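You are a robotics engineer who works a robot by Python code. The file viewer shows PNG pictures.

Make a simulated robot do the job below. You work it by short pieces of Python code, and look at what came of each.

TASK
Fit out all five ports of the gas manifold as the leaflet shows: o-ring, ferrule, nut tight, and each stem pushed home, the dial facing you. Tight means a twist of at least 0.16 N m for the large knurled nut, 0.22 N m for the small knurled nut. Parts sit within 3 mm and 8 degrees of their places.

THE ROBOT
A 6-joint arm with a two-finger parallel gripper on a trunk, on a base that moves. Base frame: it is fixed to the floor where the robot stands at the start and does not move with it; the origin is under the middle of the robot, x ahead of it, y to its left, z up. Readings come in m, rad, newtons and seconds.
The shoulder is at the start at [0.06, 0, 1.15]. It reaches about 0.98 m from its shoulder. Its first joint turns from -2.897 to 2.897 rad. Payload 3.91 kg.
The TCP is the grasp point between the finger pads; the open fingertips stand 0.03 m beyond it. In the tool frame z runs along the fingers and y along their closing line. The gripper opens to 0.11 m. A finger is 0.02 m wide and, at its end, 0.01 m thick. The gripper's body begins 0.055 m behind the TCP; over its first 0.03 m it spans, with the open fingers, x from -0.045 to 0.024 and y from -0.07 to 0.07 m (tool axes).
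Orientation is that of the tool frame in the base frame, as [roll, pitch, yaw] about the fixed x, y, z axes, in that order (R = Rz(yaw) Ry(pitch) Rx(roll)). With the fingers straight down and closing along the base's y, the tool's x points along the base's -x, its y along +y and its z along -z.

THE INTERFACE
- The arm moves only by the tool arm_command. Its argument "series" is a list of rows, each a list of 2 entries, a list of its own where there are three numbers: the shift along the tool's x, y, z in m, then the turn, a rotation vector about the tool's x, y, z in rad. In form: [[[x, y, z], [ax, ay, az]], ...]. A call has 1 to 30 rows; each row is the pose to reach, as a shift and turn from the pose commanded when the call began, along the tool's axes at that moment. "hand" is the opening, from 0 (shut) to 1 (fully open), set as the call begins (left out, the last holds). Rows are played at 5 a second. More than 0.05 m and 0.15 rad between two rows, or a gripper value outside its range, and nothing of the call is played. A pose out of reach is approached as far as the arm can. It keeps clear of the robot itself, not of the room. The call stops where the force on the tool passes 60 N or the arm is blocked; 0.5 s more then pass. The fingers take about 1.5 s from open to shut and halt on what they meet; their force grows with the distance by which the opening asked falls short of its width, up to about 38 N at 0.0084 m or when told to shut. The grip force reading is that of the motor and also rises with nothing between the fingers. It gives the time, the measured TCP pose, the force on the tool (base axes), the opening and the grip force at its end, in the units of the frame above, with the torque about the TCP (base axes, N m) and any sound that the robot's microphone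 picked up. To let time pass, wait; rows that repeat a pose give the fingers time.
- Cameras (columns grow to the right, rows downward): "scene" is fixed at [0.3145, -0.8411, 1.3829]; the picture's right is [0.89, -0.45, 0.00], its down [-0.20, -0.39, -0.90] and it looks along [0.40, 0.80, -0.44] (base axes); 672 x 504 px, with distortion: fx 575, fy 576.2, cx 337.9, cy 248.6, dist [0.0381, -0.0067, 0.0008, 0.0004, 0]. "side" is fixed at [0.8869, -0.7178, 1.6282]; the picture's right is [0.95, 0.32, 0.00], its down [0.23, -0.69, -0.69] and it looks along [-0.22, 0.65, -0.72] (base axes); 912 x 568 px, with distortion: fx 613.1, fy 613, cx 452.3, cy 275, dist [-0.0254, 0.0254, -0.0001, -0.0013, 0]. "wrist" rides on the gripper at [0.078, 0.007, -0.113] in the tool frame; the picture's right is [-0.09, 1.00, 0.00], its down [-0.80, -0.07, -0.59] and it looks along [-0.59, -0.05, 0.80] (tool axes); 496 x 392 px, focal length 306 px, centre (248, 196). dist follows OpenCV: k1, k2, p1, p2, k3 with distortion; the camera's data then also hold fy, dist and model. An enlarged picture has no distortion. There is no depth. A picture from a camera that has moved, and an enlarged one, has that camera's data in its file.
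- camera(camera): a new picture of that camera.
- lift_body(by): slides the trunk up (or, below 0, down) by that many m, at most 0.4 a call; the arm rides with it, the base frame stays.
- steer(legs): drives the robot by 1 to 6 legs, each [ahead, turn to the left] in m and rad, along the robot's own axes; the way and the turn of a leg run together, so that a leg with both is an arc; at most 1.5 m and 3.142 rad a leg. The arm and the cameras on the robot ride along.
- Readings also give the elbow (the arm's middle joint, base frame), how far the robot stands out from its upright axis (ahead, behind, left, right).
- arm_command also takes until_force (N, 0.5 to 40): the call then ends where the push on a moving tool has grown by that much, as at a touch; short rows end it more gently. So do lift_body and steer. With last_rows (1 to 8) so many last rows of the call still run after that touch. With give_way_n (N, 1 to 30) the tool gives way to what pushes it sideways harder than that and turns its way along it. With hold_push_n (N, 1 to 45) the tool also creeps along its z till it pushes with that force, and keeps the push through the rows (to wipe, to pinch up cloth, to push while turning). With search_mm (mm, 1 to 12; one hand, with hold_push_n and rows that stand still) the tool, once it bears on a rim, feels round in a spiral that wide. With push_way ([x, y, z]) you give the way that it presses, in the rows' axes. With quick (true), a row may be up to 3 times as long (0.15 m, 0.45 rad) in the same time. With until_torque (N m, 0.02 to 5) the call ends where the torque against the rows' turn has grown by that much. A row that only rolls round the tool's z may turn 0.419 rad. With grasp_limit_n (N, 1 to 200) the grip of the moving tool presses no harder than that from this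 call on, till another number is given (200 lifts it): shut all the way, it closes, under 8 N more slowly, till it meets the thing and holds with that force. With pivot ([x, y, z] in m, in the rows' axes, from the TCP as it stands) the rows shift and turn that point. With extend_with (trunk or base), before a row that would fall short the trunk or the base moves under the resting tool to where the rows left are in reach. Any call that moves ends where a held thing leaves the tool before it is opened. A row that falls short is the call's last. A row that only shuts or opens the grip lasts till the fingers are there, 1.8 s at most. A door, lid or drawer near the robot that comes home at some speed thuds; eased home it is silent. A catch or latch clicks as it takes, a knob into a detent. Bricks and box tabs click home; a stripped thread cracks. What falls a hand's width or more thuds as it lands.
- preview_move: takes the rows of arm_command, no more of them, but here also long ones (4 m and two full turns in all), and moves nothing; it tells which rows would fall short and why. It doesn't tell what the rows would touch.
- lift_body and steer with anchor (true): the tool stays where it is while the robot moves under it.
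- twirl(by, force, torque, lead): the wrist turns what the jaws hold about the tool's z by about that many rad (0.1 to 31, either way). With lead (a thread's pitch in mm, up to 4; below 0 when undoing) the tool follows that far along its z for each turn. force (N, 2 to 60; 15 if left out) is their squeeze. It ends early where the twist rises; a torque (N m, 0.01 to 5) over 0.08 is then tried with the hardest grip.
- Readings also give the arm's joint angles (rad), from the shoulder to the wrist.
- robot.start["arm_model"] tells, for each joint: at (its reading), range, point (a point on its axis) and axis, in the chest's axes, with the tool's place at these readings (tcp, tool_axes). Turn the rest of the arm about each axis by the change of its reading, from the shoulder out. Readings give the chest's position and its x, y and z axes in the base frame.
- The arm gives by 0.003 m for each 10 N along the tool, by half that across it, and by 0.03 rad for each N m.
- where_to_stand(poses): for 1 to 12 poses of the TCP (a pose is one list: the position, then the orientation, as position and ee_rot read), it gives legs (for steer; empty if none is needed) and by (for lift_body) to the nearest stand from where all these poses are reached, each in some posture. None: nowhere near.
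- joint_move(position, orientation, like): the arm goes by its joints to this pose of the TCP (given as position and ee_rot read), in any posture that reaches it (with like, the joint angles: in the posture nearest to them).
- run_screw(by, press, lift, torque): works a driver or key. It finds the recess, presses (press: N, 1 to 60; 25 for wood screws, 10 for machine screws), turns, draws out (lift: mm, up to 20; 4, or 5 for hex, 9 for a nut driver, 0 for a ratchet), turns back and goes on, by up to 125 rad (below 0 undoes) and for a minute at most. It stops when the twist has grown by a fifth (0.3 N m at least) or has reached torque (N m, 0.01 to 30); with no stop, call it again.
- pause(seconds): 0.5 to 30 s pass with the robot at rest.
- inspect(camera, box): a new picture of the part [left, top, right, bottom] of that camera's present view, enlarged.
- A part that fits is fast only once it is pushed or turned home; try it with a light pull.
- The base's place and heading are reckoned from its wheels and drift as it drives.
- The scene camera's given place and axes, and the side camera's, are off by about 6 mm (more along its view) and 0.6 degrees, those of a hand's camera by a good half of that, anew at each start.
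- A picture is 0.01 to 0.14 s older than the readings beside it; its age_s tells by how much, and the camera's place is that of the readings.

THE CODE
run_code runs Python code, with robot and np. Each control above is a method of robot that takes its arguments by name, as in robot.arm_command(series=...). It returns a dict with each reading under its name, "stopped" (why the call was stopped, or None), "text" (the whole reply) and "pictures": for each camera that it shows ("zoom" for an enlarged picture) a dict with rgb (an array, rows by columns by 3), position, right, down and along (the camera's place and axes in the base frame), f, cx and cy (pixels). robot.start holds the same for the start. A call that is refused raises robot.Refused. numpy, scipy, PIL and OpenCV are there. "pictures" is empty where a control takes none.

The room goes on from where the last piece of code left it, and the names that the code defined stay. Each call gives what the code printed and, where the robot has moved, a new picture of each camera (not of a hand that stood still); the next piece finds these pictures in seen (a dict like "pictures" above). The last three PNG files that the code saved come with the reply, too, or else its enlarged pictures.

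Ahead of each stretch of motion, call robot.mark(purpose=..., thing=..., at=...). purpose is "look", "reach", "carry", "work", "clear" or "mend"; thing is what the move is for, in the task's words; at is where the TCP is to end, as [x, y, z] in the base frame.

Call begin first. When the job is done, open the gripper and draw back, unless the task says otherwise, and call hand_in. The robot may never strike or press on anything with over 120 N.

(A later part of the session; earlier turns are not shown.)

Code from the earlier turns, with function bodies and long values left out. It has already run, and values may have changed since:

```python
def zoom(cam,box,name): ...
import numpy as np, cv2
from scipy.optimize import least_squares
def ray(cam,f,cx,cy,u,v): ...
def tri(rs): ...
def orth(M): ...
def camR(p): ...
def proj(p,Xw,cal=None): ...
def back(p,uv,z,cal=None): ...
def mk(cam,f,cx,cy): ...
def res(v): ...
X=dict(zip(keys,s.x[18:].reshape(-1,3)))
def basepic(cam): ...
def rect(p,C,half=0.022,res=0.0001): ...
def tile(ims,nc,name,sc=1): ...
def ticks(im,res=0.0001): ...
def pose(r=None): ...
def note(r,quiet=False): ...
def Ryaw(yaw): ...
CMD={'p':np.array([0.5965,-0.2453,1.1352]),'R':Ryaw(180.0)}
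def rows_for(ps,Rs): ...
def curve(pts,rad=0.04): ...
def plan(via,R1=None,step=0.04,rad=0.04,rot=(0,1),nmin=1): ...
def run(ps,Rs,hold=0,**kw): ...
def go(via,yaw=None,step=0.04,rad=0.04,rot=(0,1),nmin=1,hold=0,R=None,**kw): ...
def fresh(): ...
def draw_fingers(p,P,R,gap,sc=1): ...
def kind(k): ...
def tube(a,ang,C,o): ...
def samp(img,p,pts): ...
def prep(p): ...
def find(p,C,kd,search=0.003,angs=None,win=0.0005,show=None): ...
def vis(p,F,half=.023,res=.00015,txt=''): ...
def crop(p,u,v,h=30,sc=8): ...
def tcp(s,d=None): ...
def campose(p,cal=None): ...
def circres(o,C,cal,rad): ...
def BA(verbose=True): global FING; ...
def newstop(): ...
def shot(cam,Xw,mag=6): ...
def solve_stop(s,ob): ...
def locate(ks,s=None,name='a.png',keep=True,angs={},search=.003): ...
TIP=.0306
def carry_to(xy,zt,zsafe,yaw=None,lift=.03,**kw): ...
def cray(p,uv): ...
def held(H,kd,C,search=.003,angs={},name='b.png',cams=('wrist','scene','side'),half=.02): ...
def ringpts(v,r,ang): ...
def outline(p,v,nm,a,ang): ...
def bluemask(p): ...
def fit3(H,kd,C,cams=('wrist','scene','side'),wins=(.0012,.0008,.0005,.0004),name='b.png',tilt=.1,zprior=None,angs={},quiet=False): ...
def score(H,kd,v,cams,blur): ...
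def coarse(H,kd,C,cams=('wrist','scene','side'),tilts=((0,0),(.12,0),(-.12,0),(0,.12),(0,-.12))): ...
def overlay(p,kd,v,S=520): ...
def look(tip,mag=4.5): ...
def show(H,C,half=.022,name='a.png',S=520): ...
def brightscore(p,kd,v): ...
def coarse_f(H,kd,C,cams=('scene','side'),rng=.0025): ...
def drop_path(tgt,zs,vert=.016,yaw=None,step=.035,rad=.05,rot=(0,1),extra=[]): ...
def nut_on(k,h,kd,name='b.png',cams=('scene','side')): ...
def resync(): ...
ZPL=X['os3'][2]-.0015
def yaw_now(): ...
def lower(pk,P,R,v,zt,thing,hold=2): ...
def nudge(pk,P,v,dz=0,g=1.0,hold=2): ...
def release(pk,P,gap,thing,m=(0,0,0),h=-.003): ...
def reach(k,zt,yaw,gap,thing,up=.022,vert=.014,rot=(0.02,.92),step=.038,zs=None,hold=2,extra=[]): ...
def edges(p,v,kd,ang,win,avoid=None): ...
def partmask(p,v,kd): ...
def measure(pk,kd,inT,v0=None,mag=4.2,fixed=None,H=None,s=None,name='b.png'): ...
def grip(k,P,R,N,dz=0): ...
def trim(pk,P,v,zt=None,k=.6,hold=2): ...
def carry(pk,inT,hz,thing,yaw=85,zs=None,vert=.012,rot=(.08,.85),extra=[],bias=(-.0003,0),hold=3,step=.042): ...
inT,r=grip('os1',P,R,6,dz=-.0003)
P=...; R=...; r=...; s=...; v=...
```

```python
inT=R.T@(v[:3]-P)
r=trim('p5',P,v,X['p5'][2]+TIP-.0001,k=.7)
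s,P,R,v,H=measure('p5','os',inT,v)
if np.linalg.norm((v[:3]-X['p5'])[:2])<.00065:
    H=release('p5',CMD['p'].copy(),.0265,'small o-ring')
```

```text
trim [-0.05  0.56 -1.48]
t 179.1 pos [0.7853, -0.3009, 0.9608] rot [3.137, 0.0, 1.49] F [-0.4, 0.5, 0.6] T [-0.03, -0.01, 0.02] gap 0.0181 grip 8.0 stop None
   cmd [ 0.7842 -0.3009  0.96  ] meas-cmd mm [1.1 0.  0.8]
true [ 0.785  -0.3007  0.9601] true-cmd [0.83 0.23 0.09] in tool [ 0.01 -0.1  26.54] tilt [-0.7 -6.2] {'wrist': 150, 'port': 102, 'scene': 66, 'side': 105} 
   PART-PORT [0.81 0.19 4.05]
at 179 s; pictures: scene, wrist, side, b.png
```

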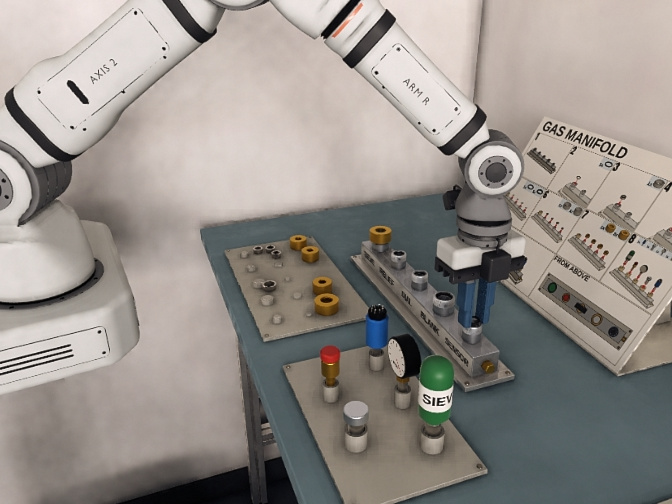

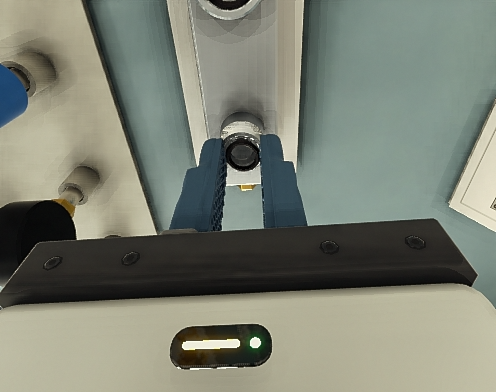

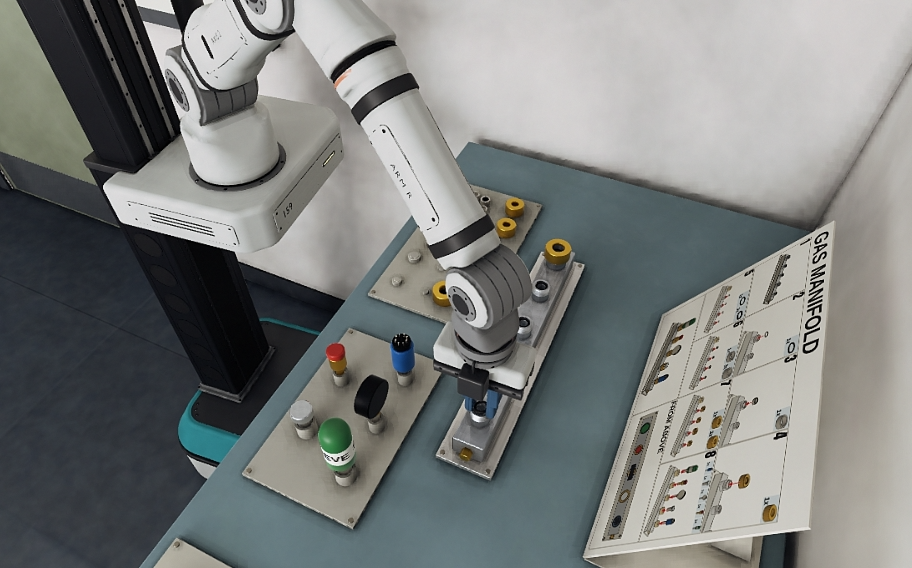

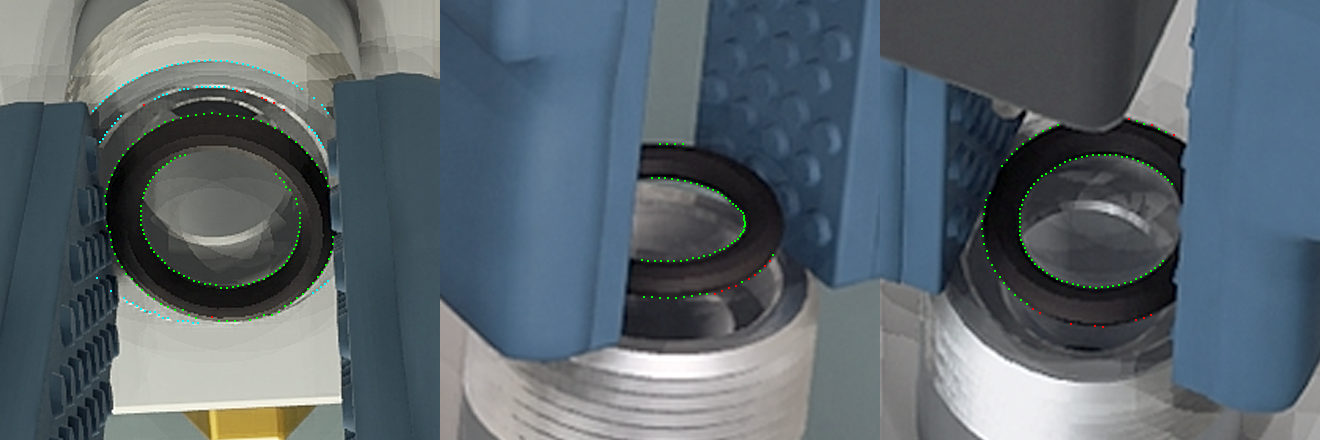

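```python
r=trim('p5',P,v,None,k=.7)
s,P,R,v,H=measure('p5','os',inT,v)
if np.linalg.norm((v[:3]-X['p5'])[:2])<.0007:
    H=release('p5',CMD['p'].copy(),.0265,'small o-ring')
```

```text
trim [-0.56 -0.12  0.  ]
t 179.8 pos [0.7833, -0.3009, 0.96] rot [3.137, 0.0, 1.49] F [-0.8, -0.7, 0.1] T [0.0, 0.03, 0.0] gap 0.0181 grip 7.7 stop None
   cmd [ 0.7842 -0.3009  0.9601] meas-cmd mm [-0.9 -0.  -0.1]
true [ 0.7839 -0.3013  0.9596] true-cmd [-0.38 -0.37 -0.46] in tool [ 0.09 -0.09 26.42] tilt [-0.6 -6.2] {'wrist': 150, 'port': 113, 'scene': 64, 'side': 100} 
   PART-PORT [-0.35 -0.33  3.68]
t 180.6 pos [0.7834, -0.3009, 0.9597] rot [3.137, 0.0, 1.49] F [0.6, 0.9, -0.1] T [0.0, -0.01, 0.01] gap 0.0262 grip 0.1 stop None
   cmd [ 0.7842 -0.3009  0.9601] meas-cmd mm [-0.8 -0.  -0.4]
at 181 s; pictures: scene, wrist, side, b.png, a.png
```

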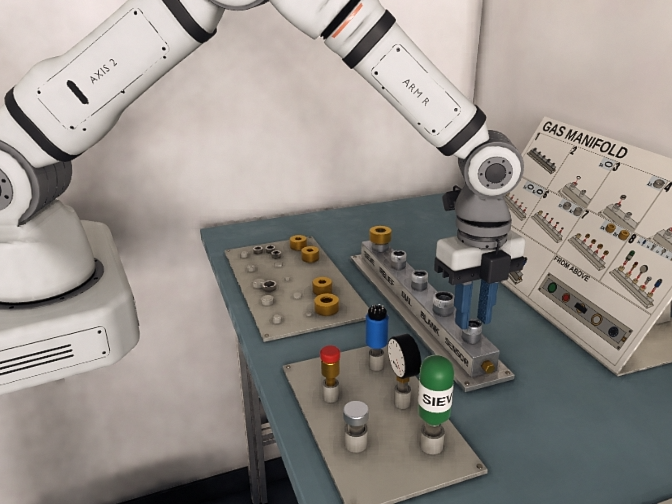

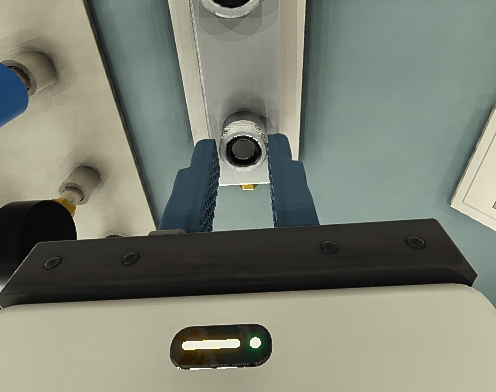

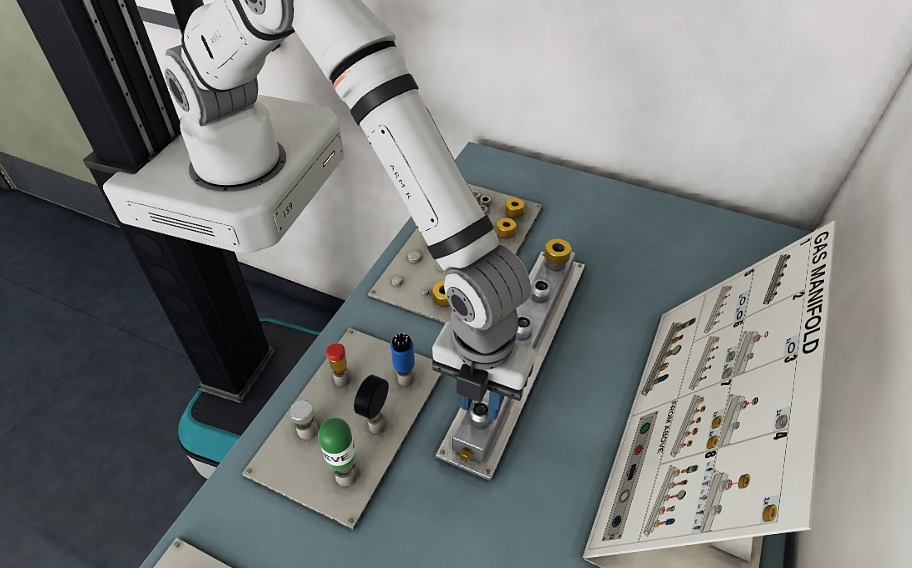

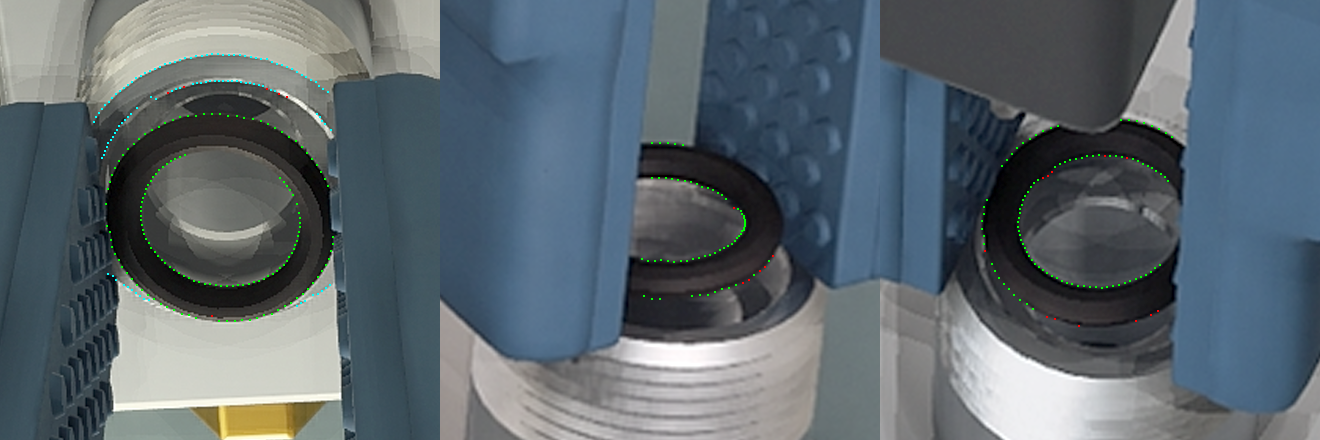

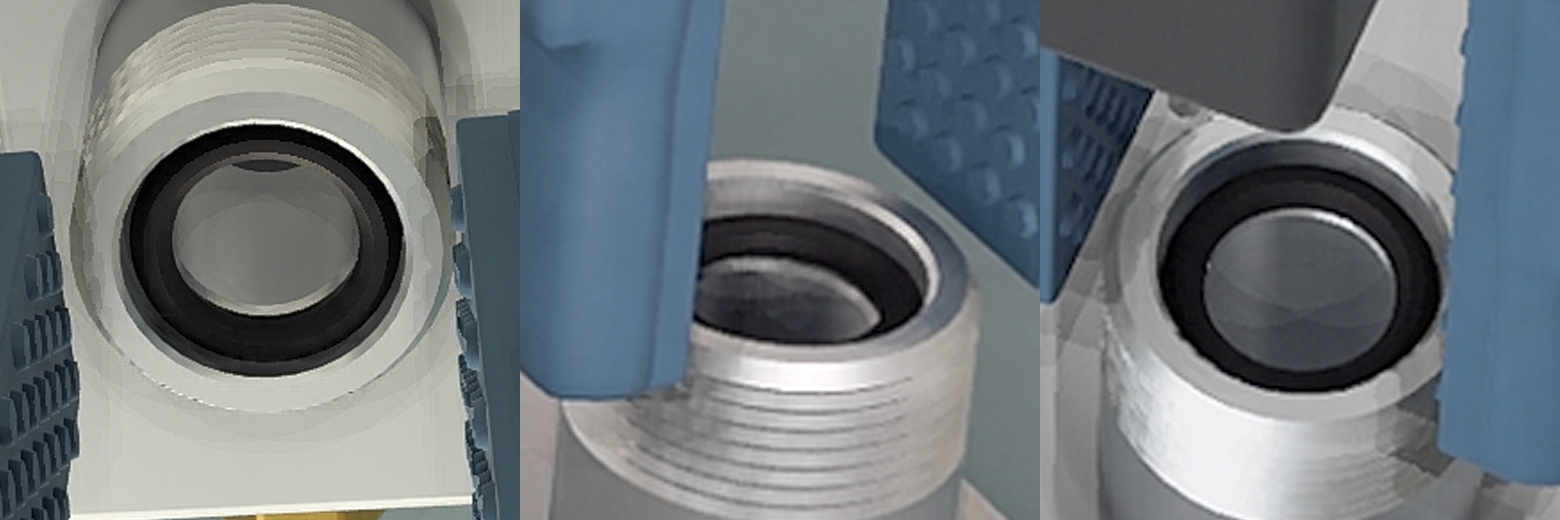

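```python
r=reach('fs3',ZPL+TIP+.004,90,None,'small ferrule',up=.04,step=.045,zs=.96)
s=locate(['fs3','fs2','fs1','ns1'],keep=False)
P,R=tcp(s); print('in tool',R.T@(X['fs3']-P)*1e3)
```

```text
t 185.0 pos [0.6534, 0.1449, 0.8995] rot [3.142, -0.001, 1.57] F [0.0, -0.8, 0.2] T [-0.04, -0.01, 0.0] gap 0.0262 grip 0.1 stop None
   cmd [0.6546 0.1465 0.9   ] meas-cmd mm [-1.2 -1.6 -0.5]
stop 40 true [0.6544 0.1454 0.8992] cost 8.2 true-cmd [-0.21 -1.03 -0.82] true-read [ 1.   0.5 -0.3] true-pic [ 1.  -0.3 -0.2] rot-cmd mrad [0.6 0.  0.2]
in tool [ 1.0158  0.2148 23.7013]
at 185 s; pictures: scene, wrist, side, a.png
```

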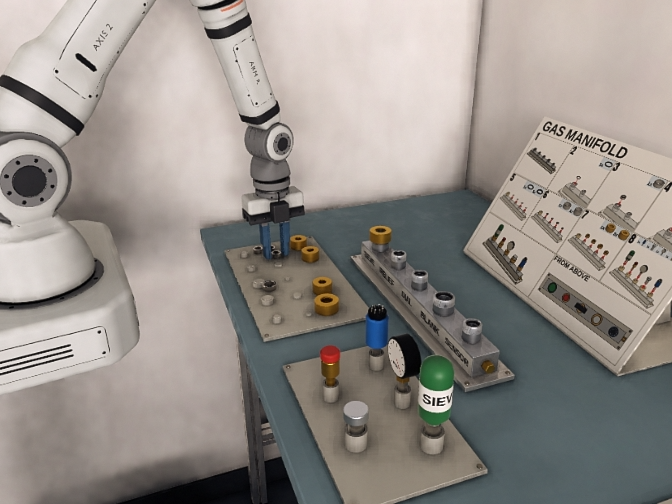

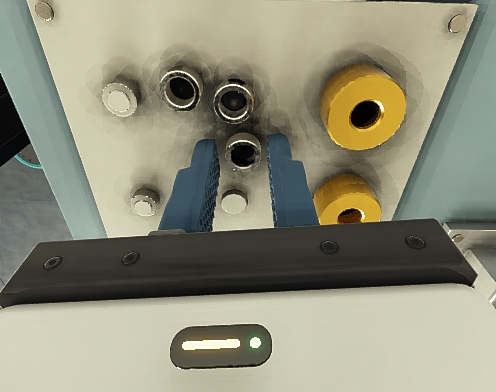

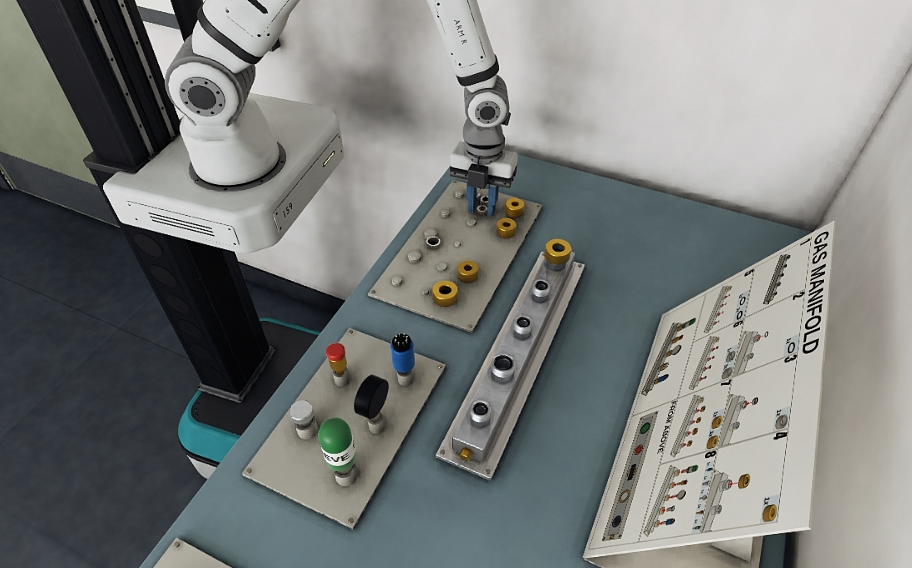

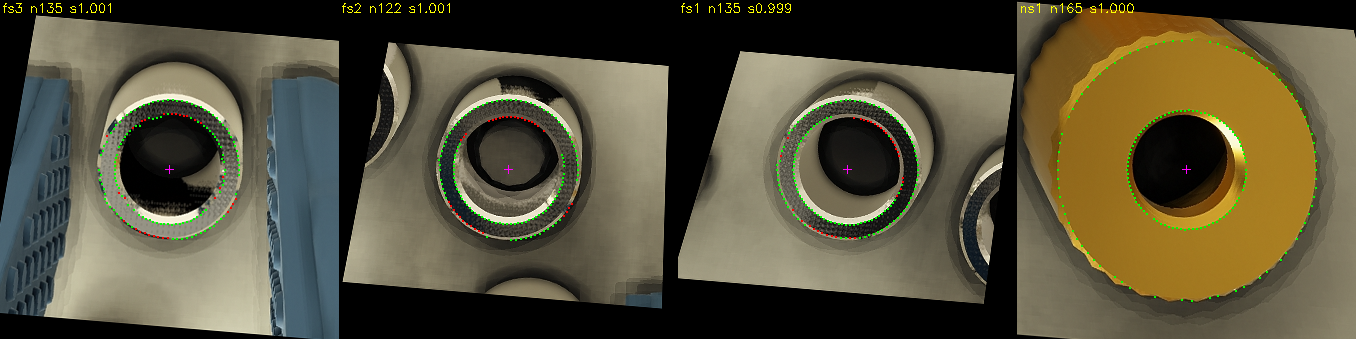

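```python
inT,r=grip('fs3',P,R,10,dz=.0007); print(inT)
if r['finger_gap']>.016:
    r=carry('p2',inT,inT[2]+.010+.0016,'small ferrule to RELIEF port',bias=(-.0004,-.0002),yaw=88)
    s,P,R,v,H=measure('p2','fs',inT)
```

```text
t 186.0 pos [0.6536, 0.1476, 0.8998] rot [3.142, 0.0, 1.572] F [0.1, 1.0, -0.6] T [-0.01, -0.01, -0.04] gap 0.0178 grip 9.2 stop None
   cmd [0.6548 0.1464 0.9002] meas-cmd mm [-1.2  1.2 -0.4]
[-0.     -0.0001  0.0247]
t 189.9 pos [0.8099, -0.0617, 0.9653] rot [3.14, 0.001, 1.538] F [-0.4, 0.8, 0.0] T [-0.02, 0.0, 0.02] gap 0.018 grip 9.2 stop None
   cmd [ 0.8104 -0.0624  0.9659] meas-cmd mm [-0.5  0.7 -0.6]
true [ 0.8099 -0.0619  0.9659] true-cmd [-0.48  0.56  0.02] in tool [-0.07 -0.1  23.45] tilt [-0.1 -0.2] {'wrist': 122, 'port': 86, 'side': 138} 
   PART-PORT [-0.82  0.27 12.9 ]
at 190 s; pictures: scene, wrist, side, b.png
```

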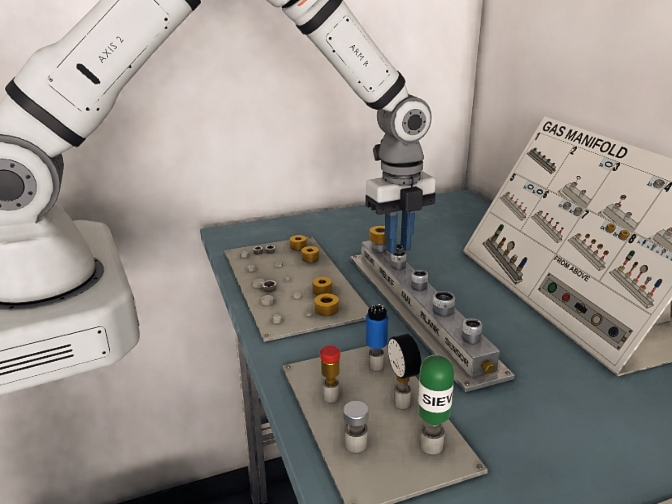

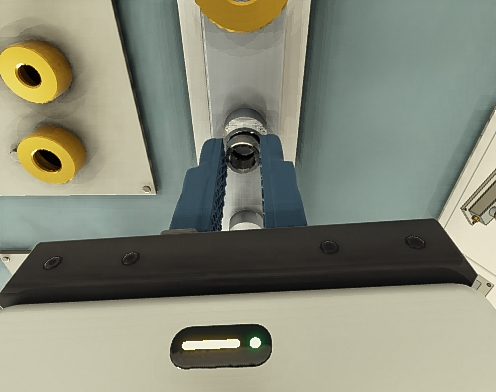

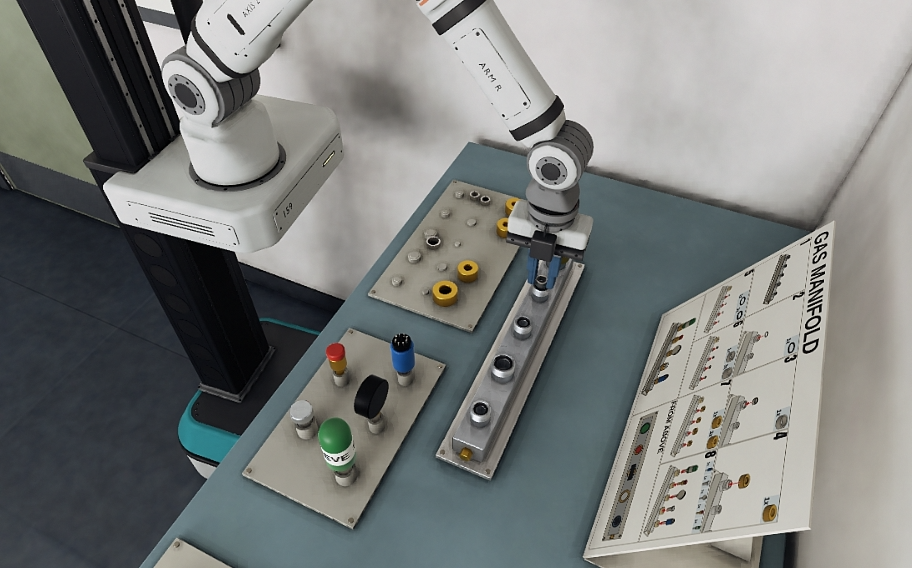

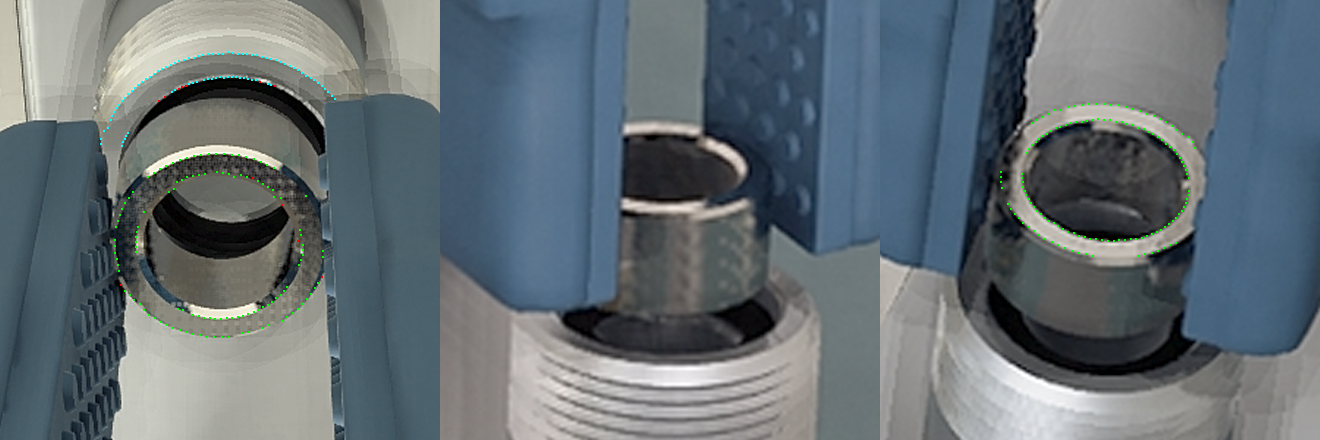

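```python
def insert(pk,P,v,h,thing,k=.7,F=4,hold=2):
    e=P-CMD['p']; Pf=CMD['p']+k*e; CMD['p']=Pf.copy(); d=X[pk]-v[:3]
    tgt=P+d+[0,0,h]; dz=tgt[2]-Pf[2]; print('insert',np.round((tgt-Pf)*1e3,2))
    robot.mark(purpose='carry',thing=thing,at=tgt.tolist())
    n=max(3,int(np.ceil(-dz/.0012))); fr=np.r_[.08,np.linspace(.08,1,n+1)[1:]]
    return run([np.r_[tgt[:2],Pf[2]+dz*x] for x in fr],[CMD['R']]*len(fr),hold=hold,until_force=F)
inT=R.T@(v[:3]-P)
r=insert('p2',P,v,.0087,'small ferrule into RELIEF port')
s,P,R,v,H=measure('p2','fs',inT)
```

```text
insert [ 0.68 -0.11 -4.2 ]
t 191.5 pos [0.8097, -0.0611, 0.9619] rot [3.14, 0.001, 1.538] F [0.2, 0.6, 0.1] T [0.01, 0.01, 0.02] gap 0.018 grip 9.5 stop None
   cmd [ 0.8107 -0.0622  0.9617] meas-cmd mm [-1.   1.1  0.2]
true [ 0.8105 -0.0618  0.9621] true-cmd [-0.19  0.38  0.33] in tool [-0.13 -0.09 23.55] tilt [-0.1 -0.2] {'wrist': 122, 'port': 60, 'side': 127} 
   PART-PORT [-0.18  0.32  8.93]
at 192 s; pictures: scene, wrist, side, b.png
```

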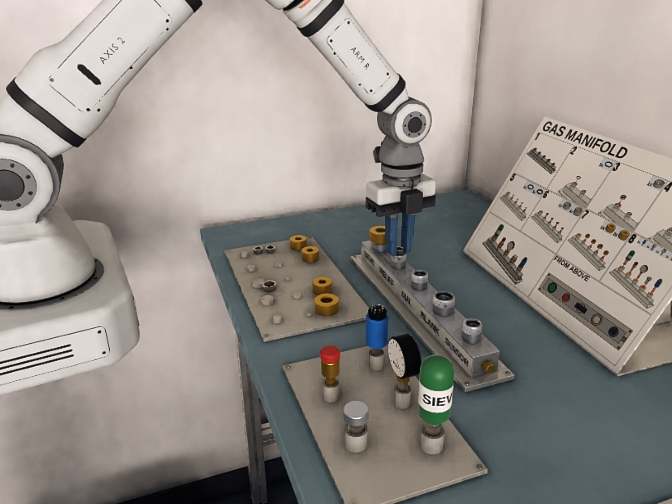

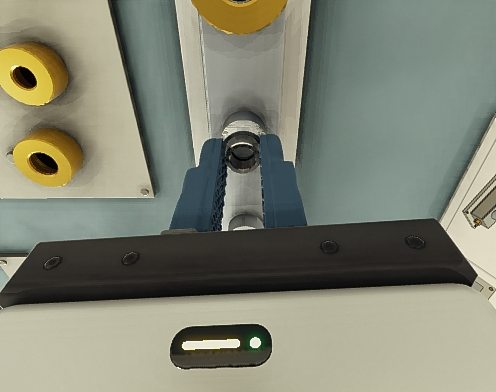

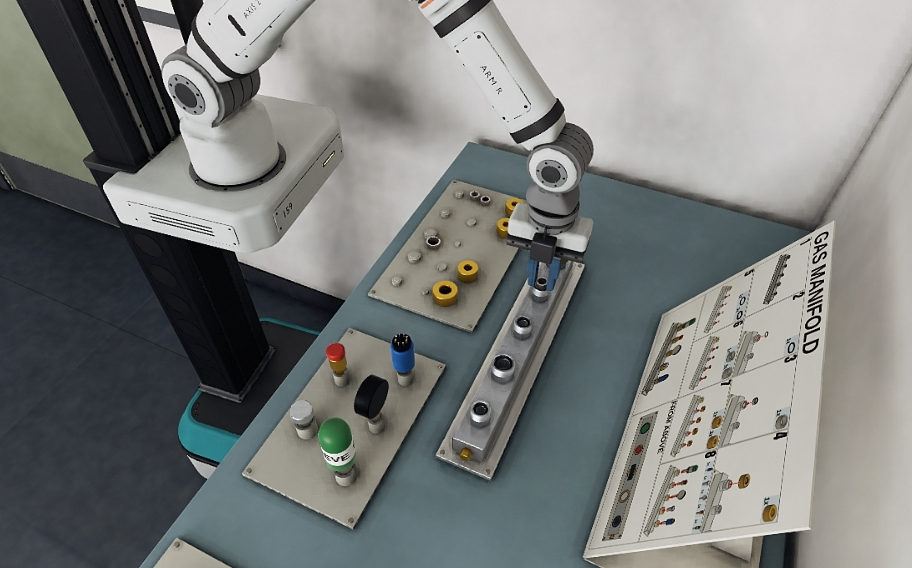

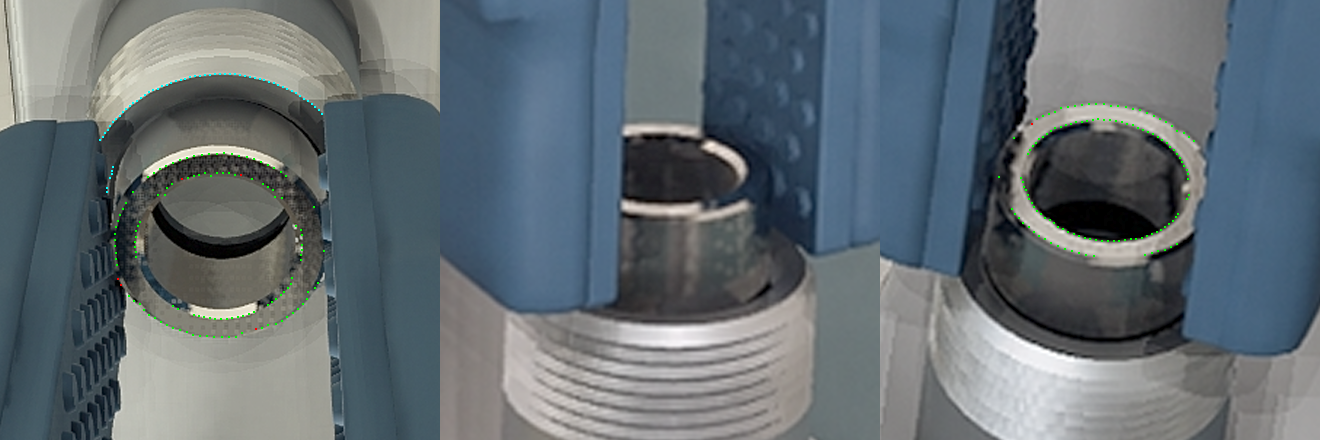

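```python
def seated(pk,kd,gap,thing):
    robot.mark(purpose='clear',thing=thing,at=CMD['p'].tolist())
    run([CMD['p']],[CMD['R']],hold=1,hand=gap/.11)
    P,R=CMD['p'],CMD['R']; q=R.T@(X[pk]+[0,0,.0087]-P)
    s,P,R,v,H=measure(pk,kd,q,name='c.png'); d=v[:3]-X[pk]
    return np.hypot(*d[:2])<.0011 and .0078<d[2]<.0093 and np.hypot(*v[3:])<.05
ok=seated('p2','fs',.0265,'small ferrule')
if ok:
    r=reach('fs2',ZPL+TIP+.0048,140,None,'small ferrule',up=.038,rot=(.08,.88))
    s=locate(['fs2','fs1'],keep=False)
    P,R=tcp(s); print('in tool',R.T@(X['fs2']-P)*1e3)
```

```text
t 192.3 pos [0.8104, -0.0638, 0.9626] rot [-3.141, 0.001, 1.538] F [-0.2, 0.6, 0.0] T [0.04, 0.02, -0.03] gap 0.0261 grip 0.1 stop None
   cmd [ 0.8107 -0.0622  0.9617] meas-cmd mm [-0.3 -1.6  0.9]
true [ 0.8103 -0.0626  0.962 ] true-cmd [-0.45 -0.39  0.28] in tool [ 0.05  0.07 23.85] tilt [-0.1 -0. ] {'wrist': 125, 'port': 134, 'side': 170} 
   PART-PORT [-0.29 -0.29  8.58]
t 195.9 pos [0.6524, 0.1735, 0.9002] rot [-3.14, -0.002, 2.441] F [0.8, 0.3, 0.1] T [0.01, -0.02, -0.01] gap 0.0261 grip 0.2 stop None
   cmd [0.6526 0.1746 0.9008] meas-cmd mm [-0.2 -1.1 -0.6]
stop 44 true [0.6517 0.1741 0.9008] cost 2.8 true-cmd [-0.97 -0.53 -0.05] true-read [-0.7  0.6  0.6] true-pic [ 1.1 -0.7 -1.2] rot-cmd mrad [-0.8  2.  -0.6]
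in tool [-0.4283  1.0707 25.2778]
at 196 s; pictures: scene, wrist, side, c.png, a.png
```

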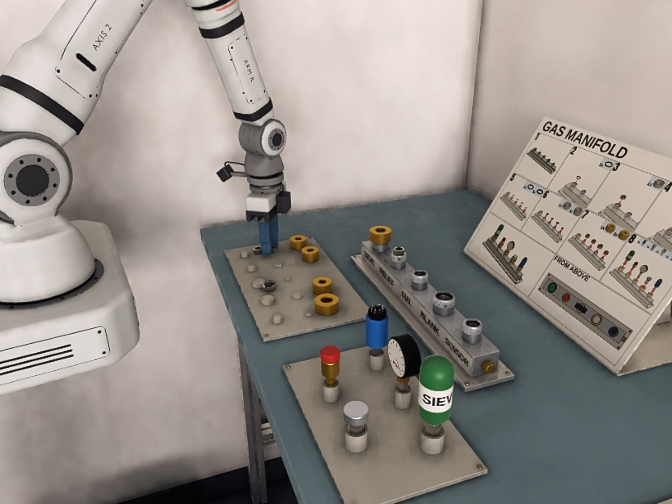

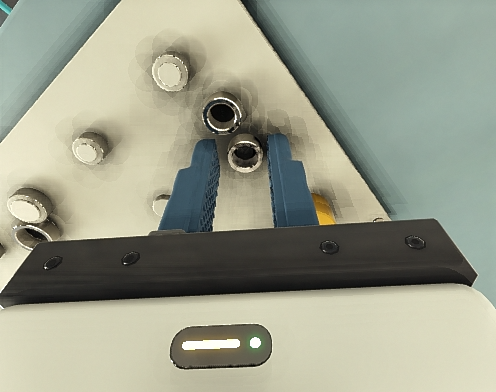

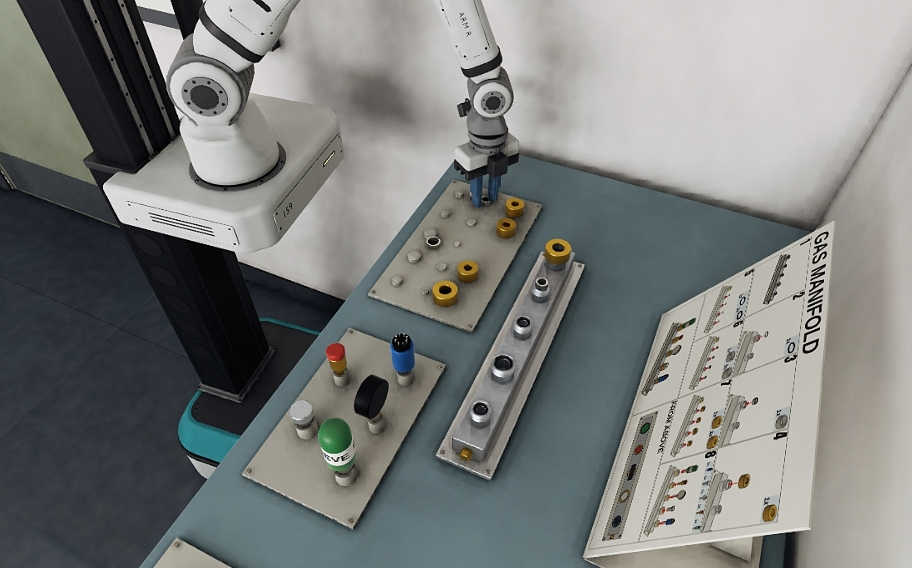

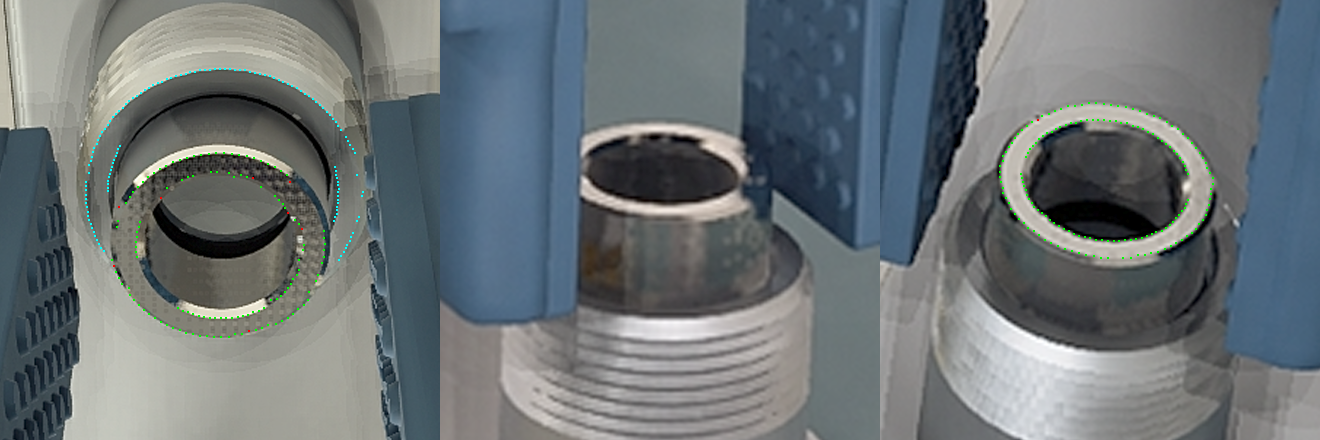

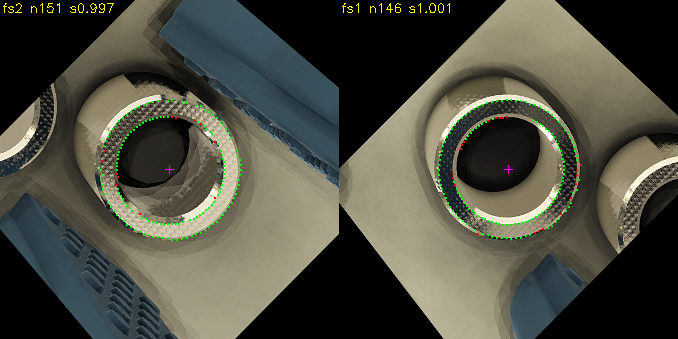

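```python
inT,r=grip('fs2',P,R,10); inT[2]-=.0008; print(inT)
if r['finger_gap']>.016:
    r=carry('p3',inT,inT[2]+.010+.0018,'small ferrule to DIAL port',bias=(-.0002,-.0002),yaw=88)
    s,P,R,v,H=measure('p3','fs',inT)
```

```text
t 197.2 pos [0.6527, 0.1745, 0.8997] rot [-3.138, -0.002, 2.441] F [-0.2, 0.1, 0.1] T [-0.01, 0.0, -0.02] gap 0.0183 grip 10.6 stop None
   cmd [0.6528 0.1747 0.9008] meas-cmd mm [-0.1 -0.2 -1.1]
[ 0.     -0.0001  0.0245]
t 201.5 pos [0.8035, -0.1412, 0.9664] rot [-3.141, 0.001, 1.538] F [0.0, -0.3, 0.6] T [0.0, 0.01, 0.01] gap 0.0183 grip 9.8 stop None
   cmd [ 0.8018 -0.142   0.9658] meas-cmd mm [1.7 0.8 0.6]
true [ 0.8028 -0.1429  0.9639] true-cmd [ 1.08 -0.9  -1.92] in tool [ 1.46 -0.01 22.58] tilt [-0.3 -0.5] {'wrist': 117, 'port': 95, 'side': 132} 
   PART-PORT [ 1.07  0.34 11.8 ]
at 202 s; pictures: scene, wrist, side, b.png
```

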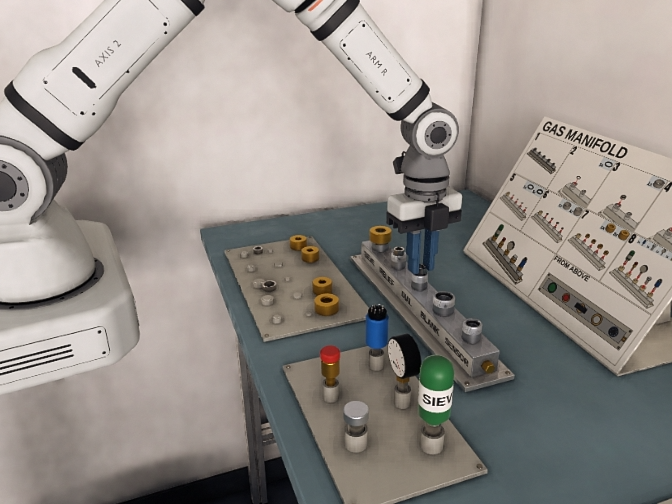

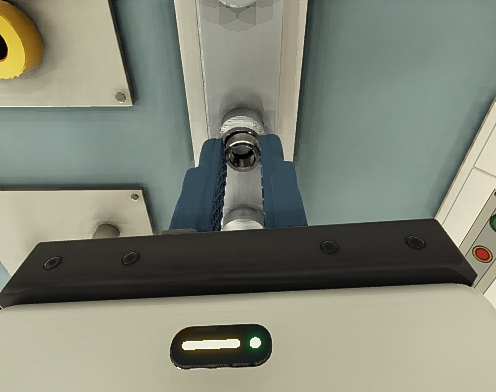

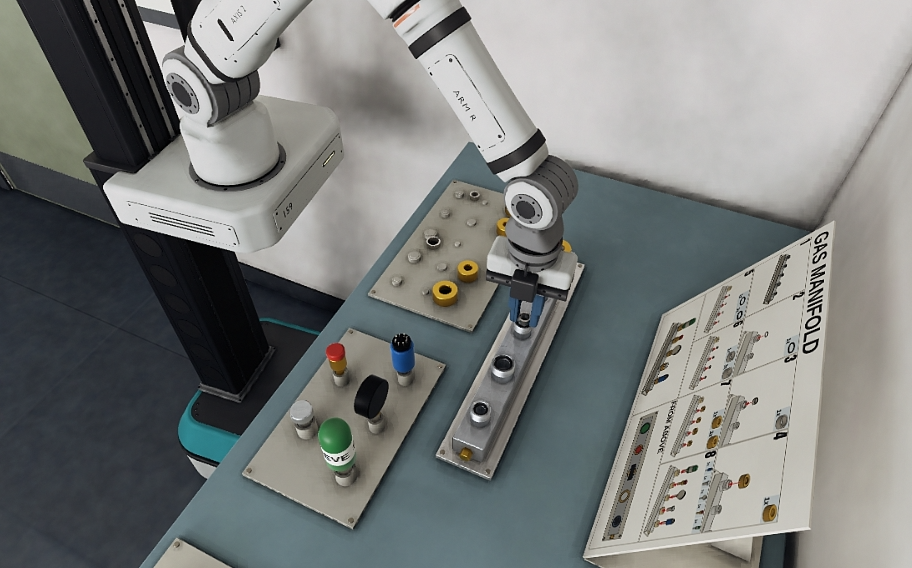

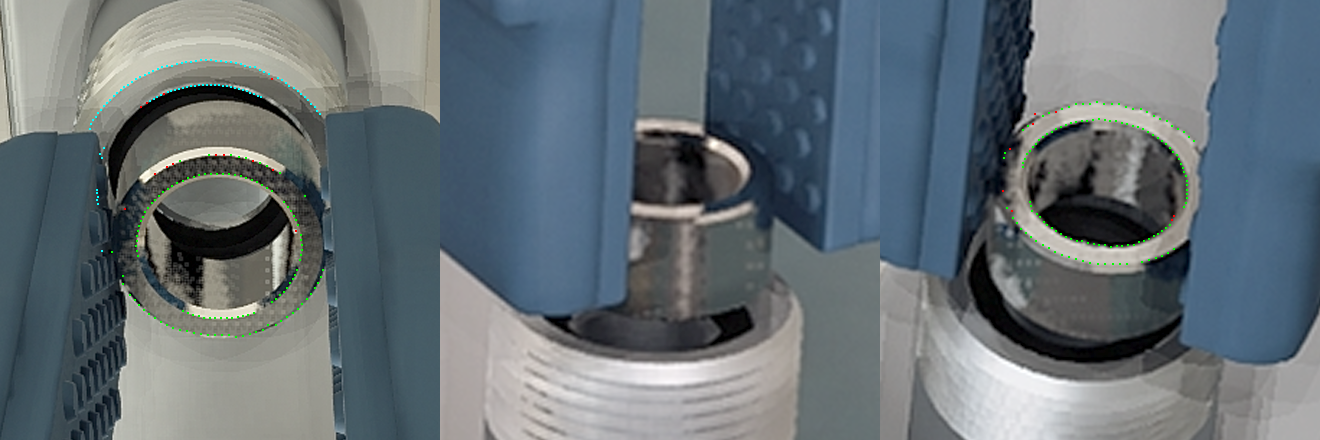

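```python
import inspect as _i
c_=measure.__code__
consts=list(c_.co_consts)
for i,k in enumerate(consts):
    if hasattr(k,'co_name') and k.co_name=='f':
        print(k.co_consts)
_ls=least_squares
def least_squares(f,x0,**kw):
    # keep the priors of the joint fit (its first 8 residuals) out of the robust loss and firm
    if len(x0)==8 and kw.get('loss')=='cauchy':
        def g(y):
            r=f(y); e=r[8:]; return np.r_[r[:2],r[2:8]*2.5,np.sign(e)*np.sqrt(np.log1p(e*e))]
        kw=dict(kw,loss='linear'); return _ls(g,x0,**kw)
    return _ls(f,x0,**kw)
s,P,R,v,H=measure('p3','fs',inT,H=H,s=s)
```

```text
(None, 5, 'd', 3, 0.001, (0.001, 0.0003, 0.001), 1, ('axis',), 'wrist', 1.0, 0.45)
true [ 0.803  -0.1417  0.9662] true-cmd [1.2  0.27 0.32] in tool [ 0.18 -0.1  24.7 ] tilt [-0.5 -0.3] {'wrist': 121, 'port': 71, 'side': 131} 
   PART-PORT [ 1.06  0.23 11.93]
at 202 s; pictures: b.png
```

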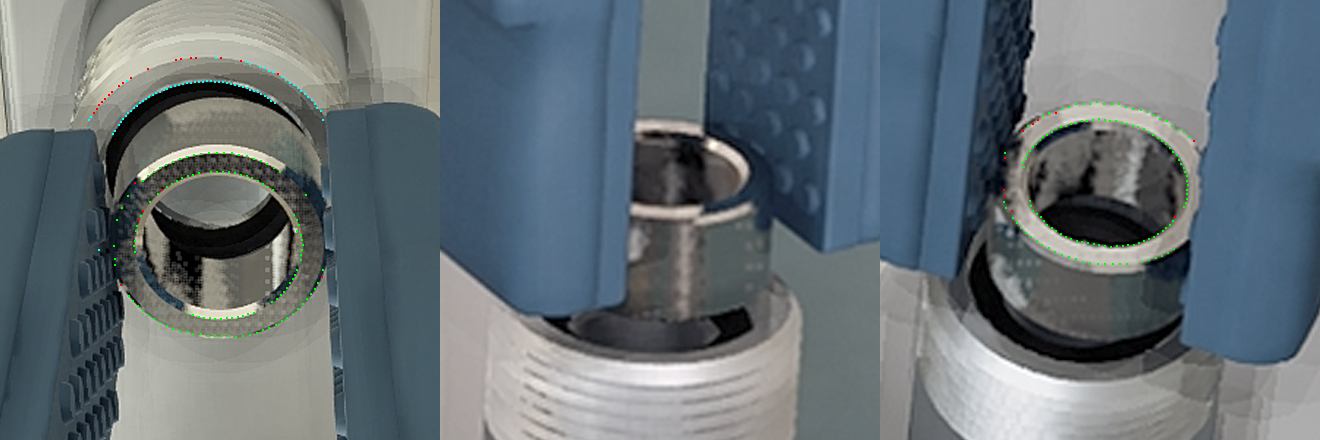

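```python
inT=R.T@(v[:3]-P)
r=insert('p3',P,v,.0086,'small ferrule into DIAL port')
s,P,R,v,H=measure('p3','fs',inT); d=v[:3]-X['p3']
ok=False
if np.hypot(*d[:2])<.0009 and d[2]<.0094: ok=seated('p3','fs',.033,'small ferrule')
print(ok)
```

```text
insert [-0.7  -0.15 -3.23]
t 202.9 pos [0.8026, -0.1417, 0.963] rot [-3.14, -0.001, 1.538] F [-0.1, -1.0, 0.7] T [0.03, -0.02, -0.03] gap 0.0183 grip 10.2 stop None
   cmd [ 0.8019 -0.1419  0.9628] meas-cmd mm [0.7 0.2 0.2]
true [ 0.8018 -0.1424  0.9628] true-cmd [-0.13 -0.45 -0.06] in tool [ 0.22 -0.12 24.65] tilt [-0.3 -0.2] {'wrist': 141, 'port': 67, 'side': 136} 
   PART-PORT [-0.16 -0.38  8.58]
t 203.9 pos [0.8029, -0.1417, 0.9626] rot [-3.14, -0.001, 1.538] F [1.3, 0.2, 0.7] T [0.01, -0.01, 0.01] gap 0.0332 grip 0.0 stop None
   cmd [ 0.8019 -0.1419  0.9628] meas-cmd mm [ 1.   0.2 -0.2]
true [ 0.802  -0.1424  0.9625] true-cmd [ 0.07 -0.44 -0.31] in tool [ 0.17 -0.24 24.39] tilt [-0.3 -0.2] {'wrist': 137, 'port': 149, 'side': 174} 
   PART-PORT [-0.08 -0.43  8.6 ]
True
at 204 s; pictures: scene, wrist, side, b.png, c.png
```

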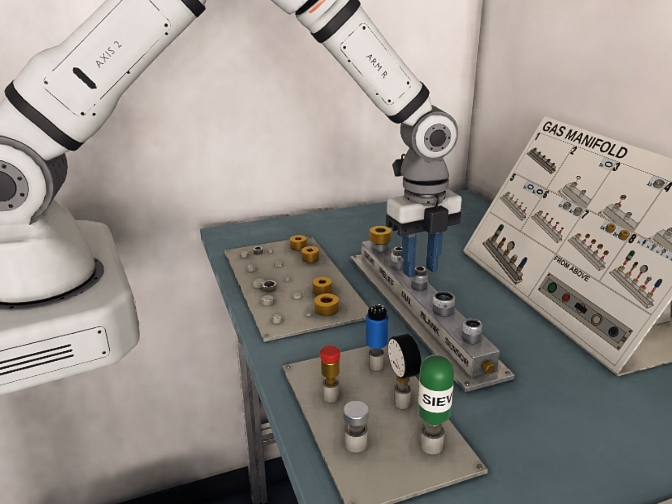

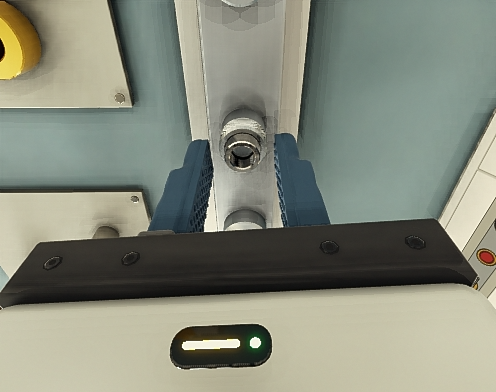

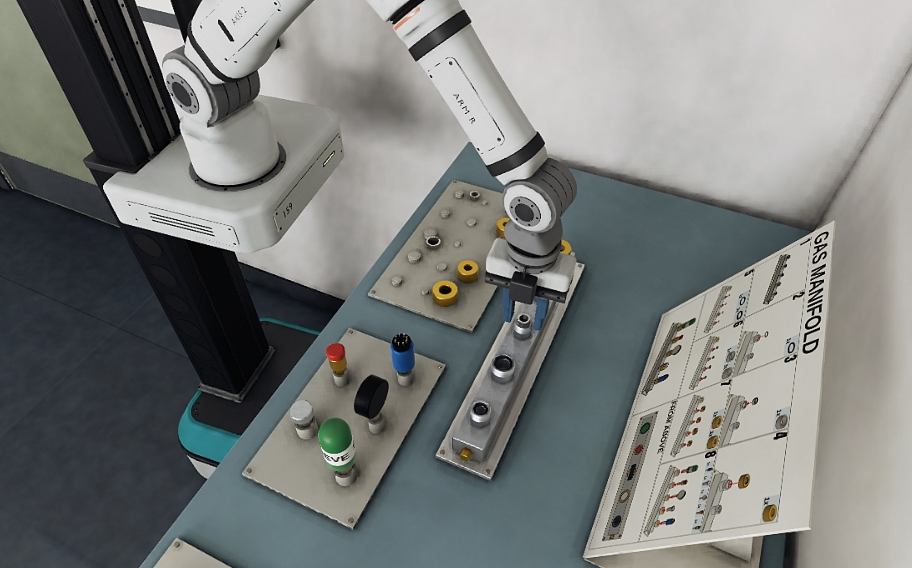

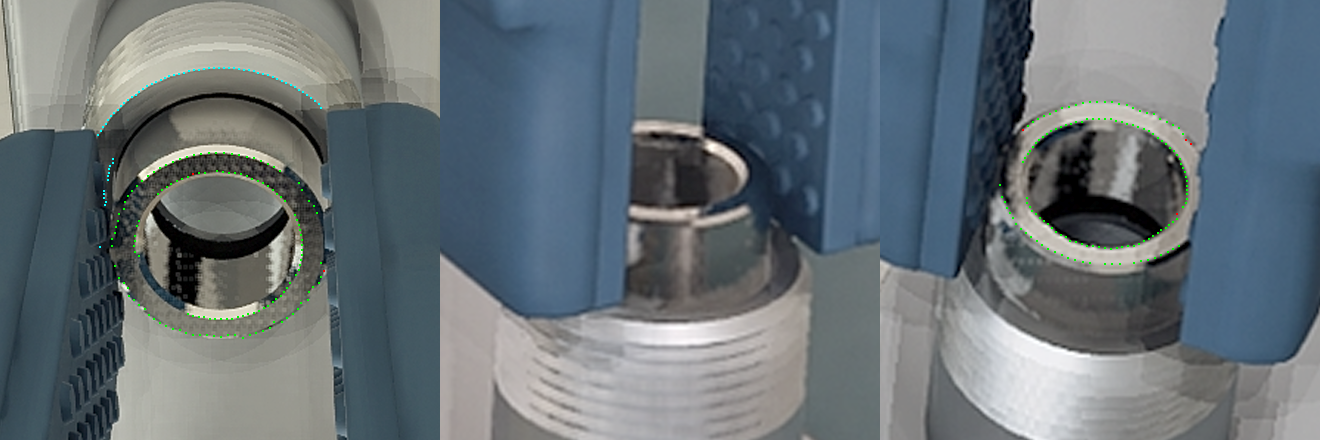

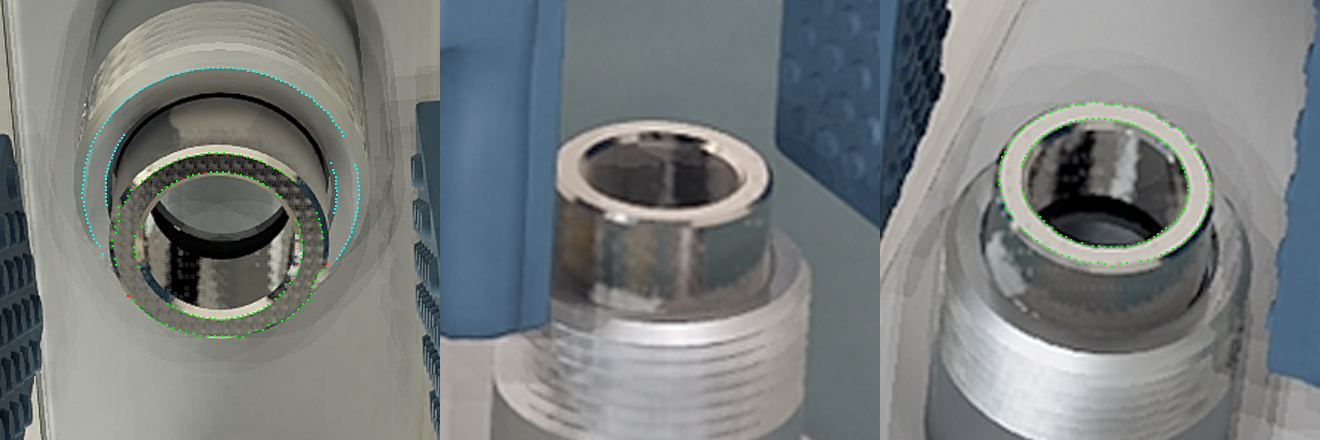

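```python
r=reach('fL2',ZPL+TIP+.0048,113,None,'large ferrule',up=.038,rot=(.08,.88))
s=locate(['fL2'],keep=False)
P,R=tcp(s); print('in tool',R.T@(X['fL2']-P)*1e3)
```

```text
t 207.6 pos [0.5969, 0.0333, 0.9] rot [-3.136, 0.001, 1.974] F [-0.8, -0.3, 0.5] T [0.01, 0.0, -0.01] gap 0.0332 grip 0.1 stop None
   cmd [0.5975 0.0327 0.9008] meas-cmd mm [-0.6  0.6 -0.8]
stop 48 true [0.5973 0.0323 0.9004] cost 0.8 true-cmd [-0.18 -0.45 -0.47] true-read [ 0.4 -1.   0.4] true-pic [-0.3 -0.3  0.2] rot-cmd mrad [-1.7  3.3  1.3]
in tool [ 0.3515  0.4327 24.9319]
at 208 s; pictures: scene, wrist, side, a.png
```

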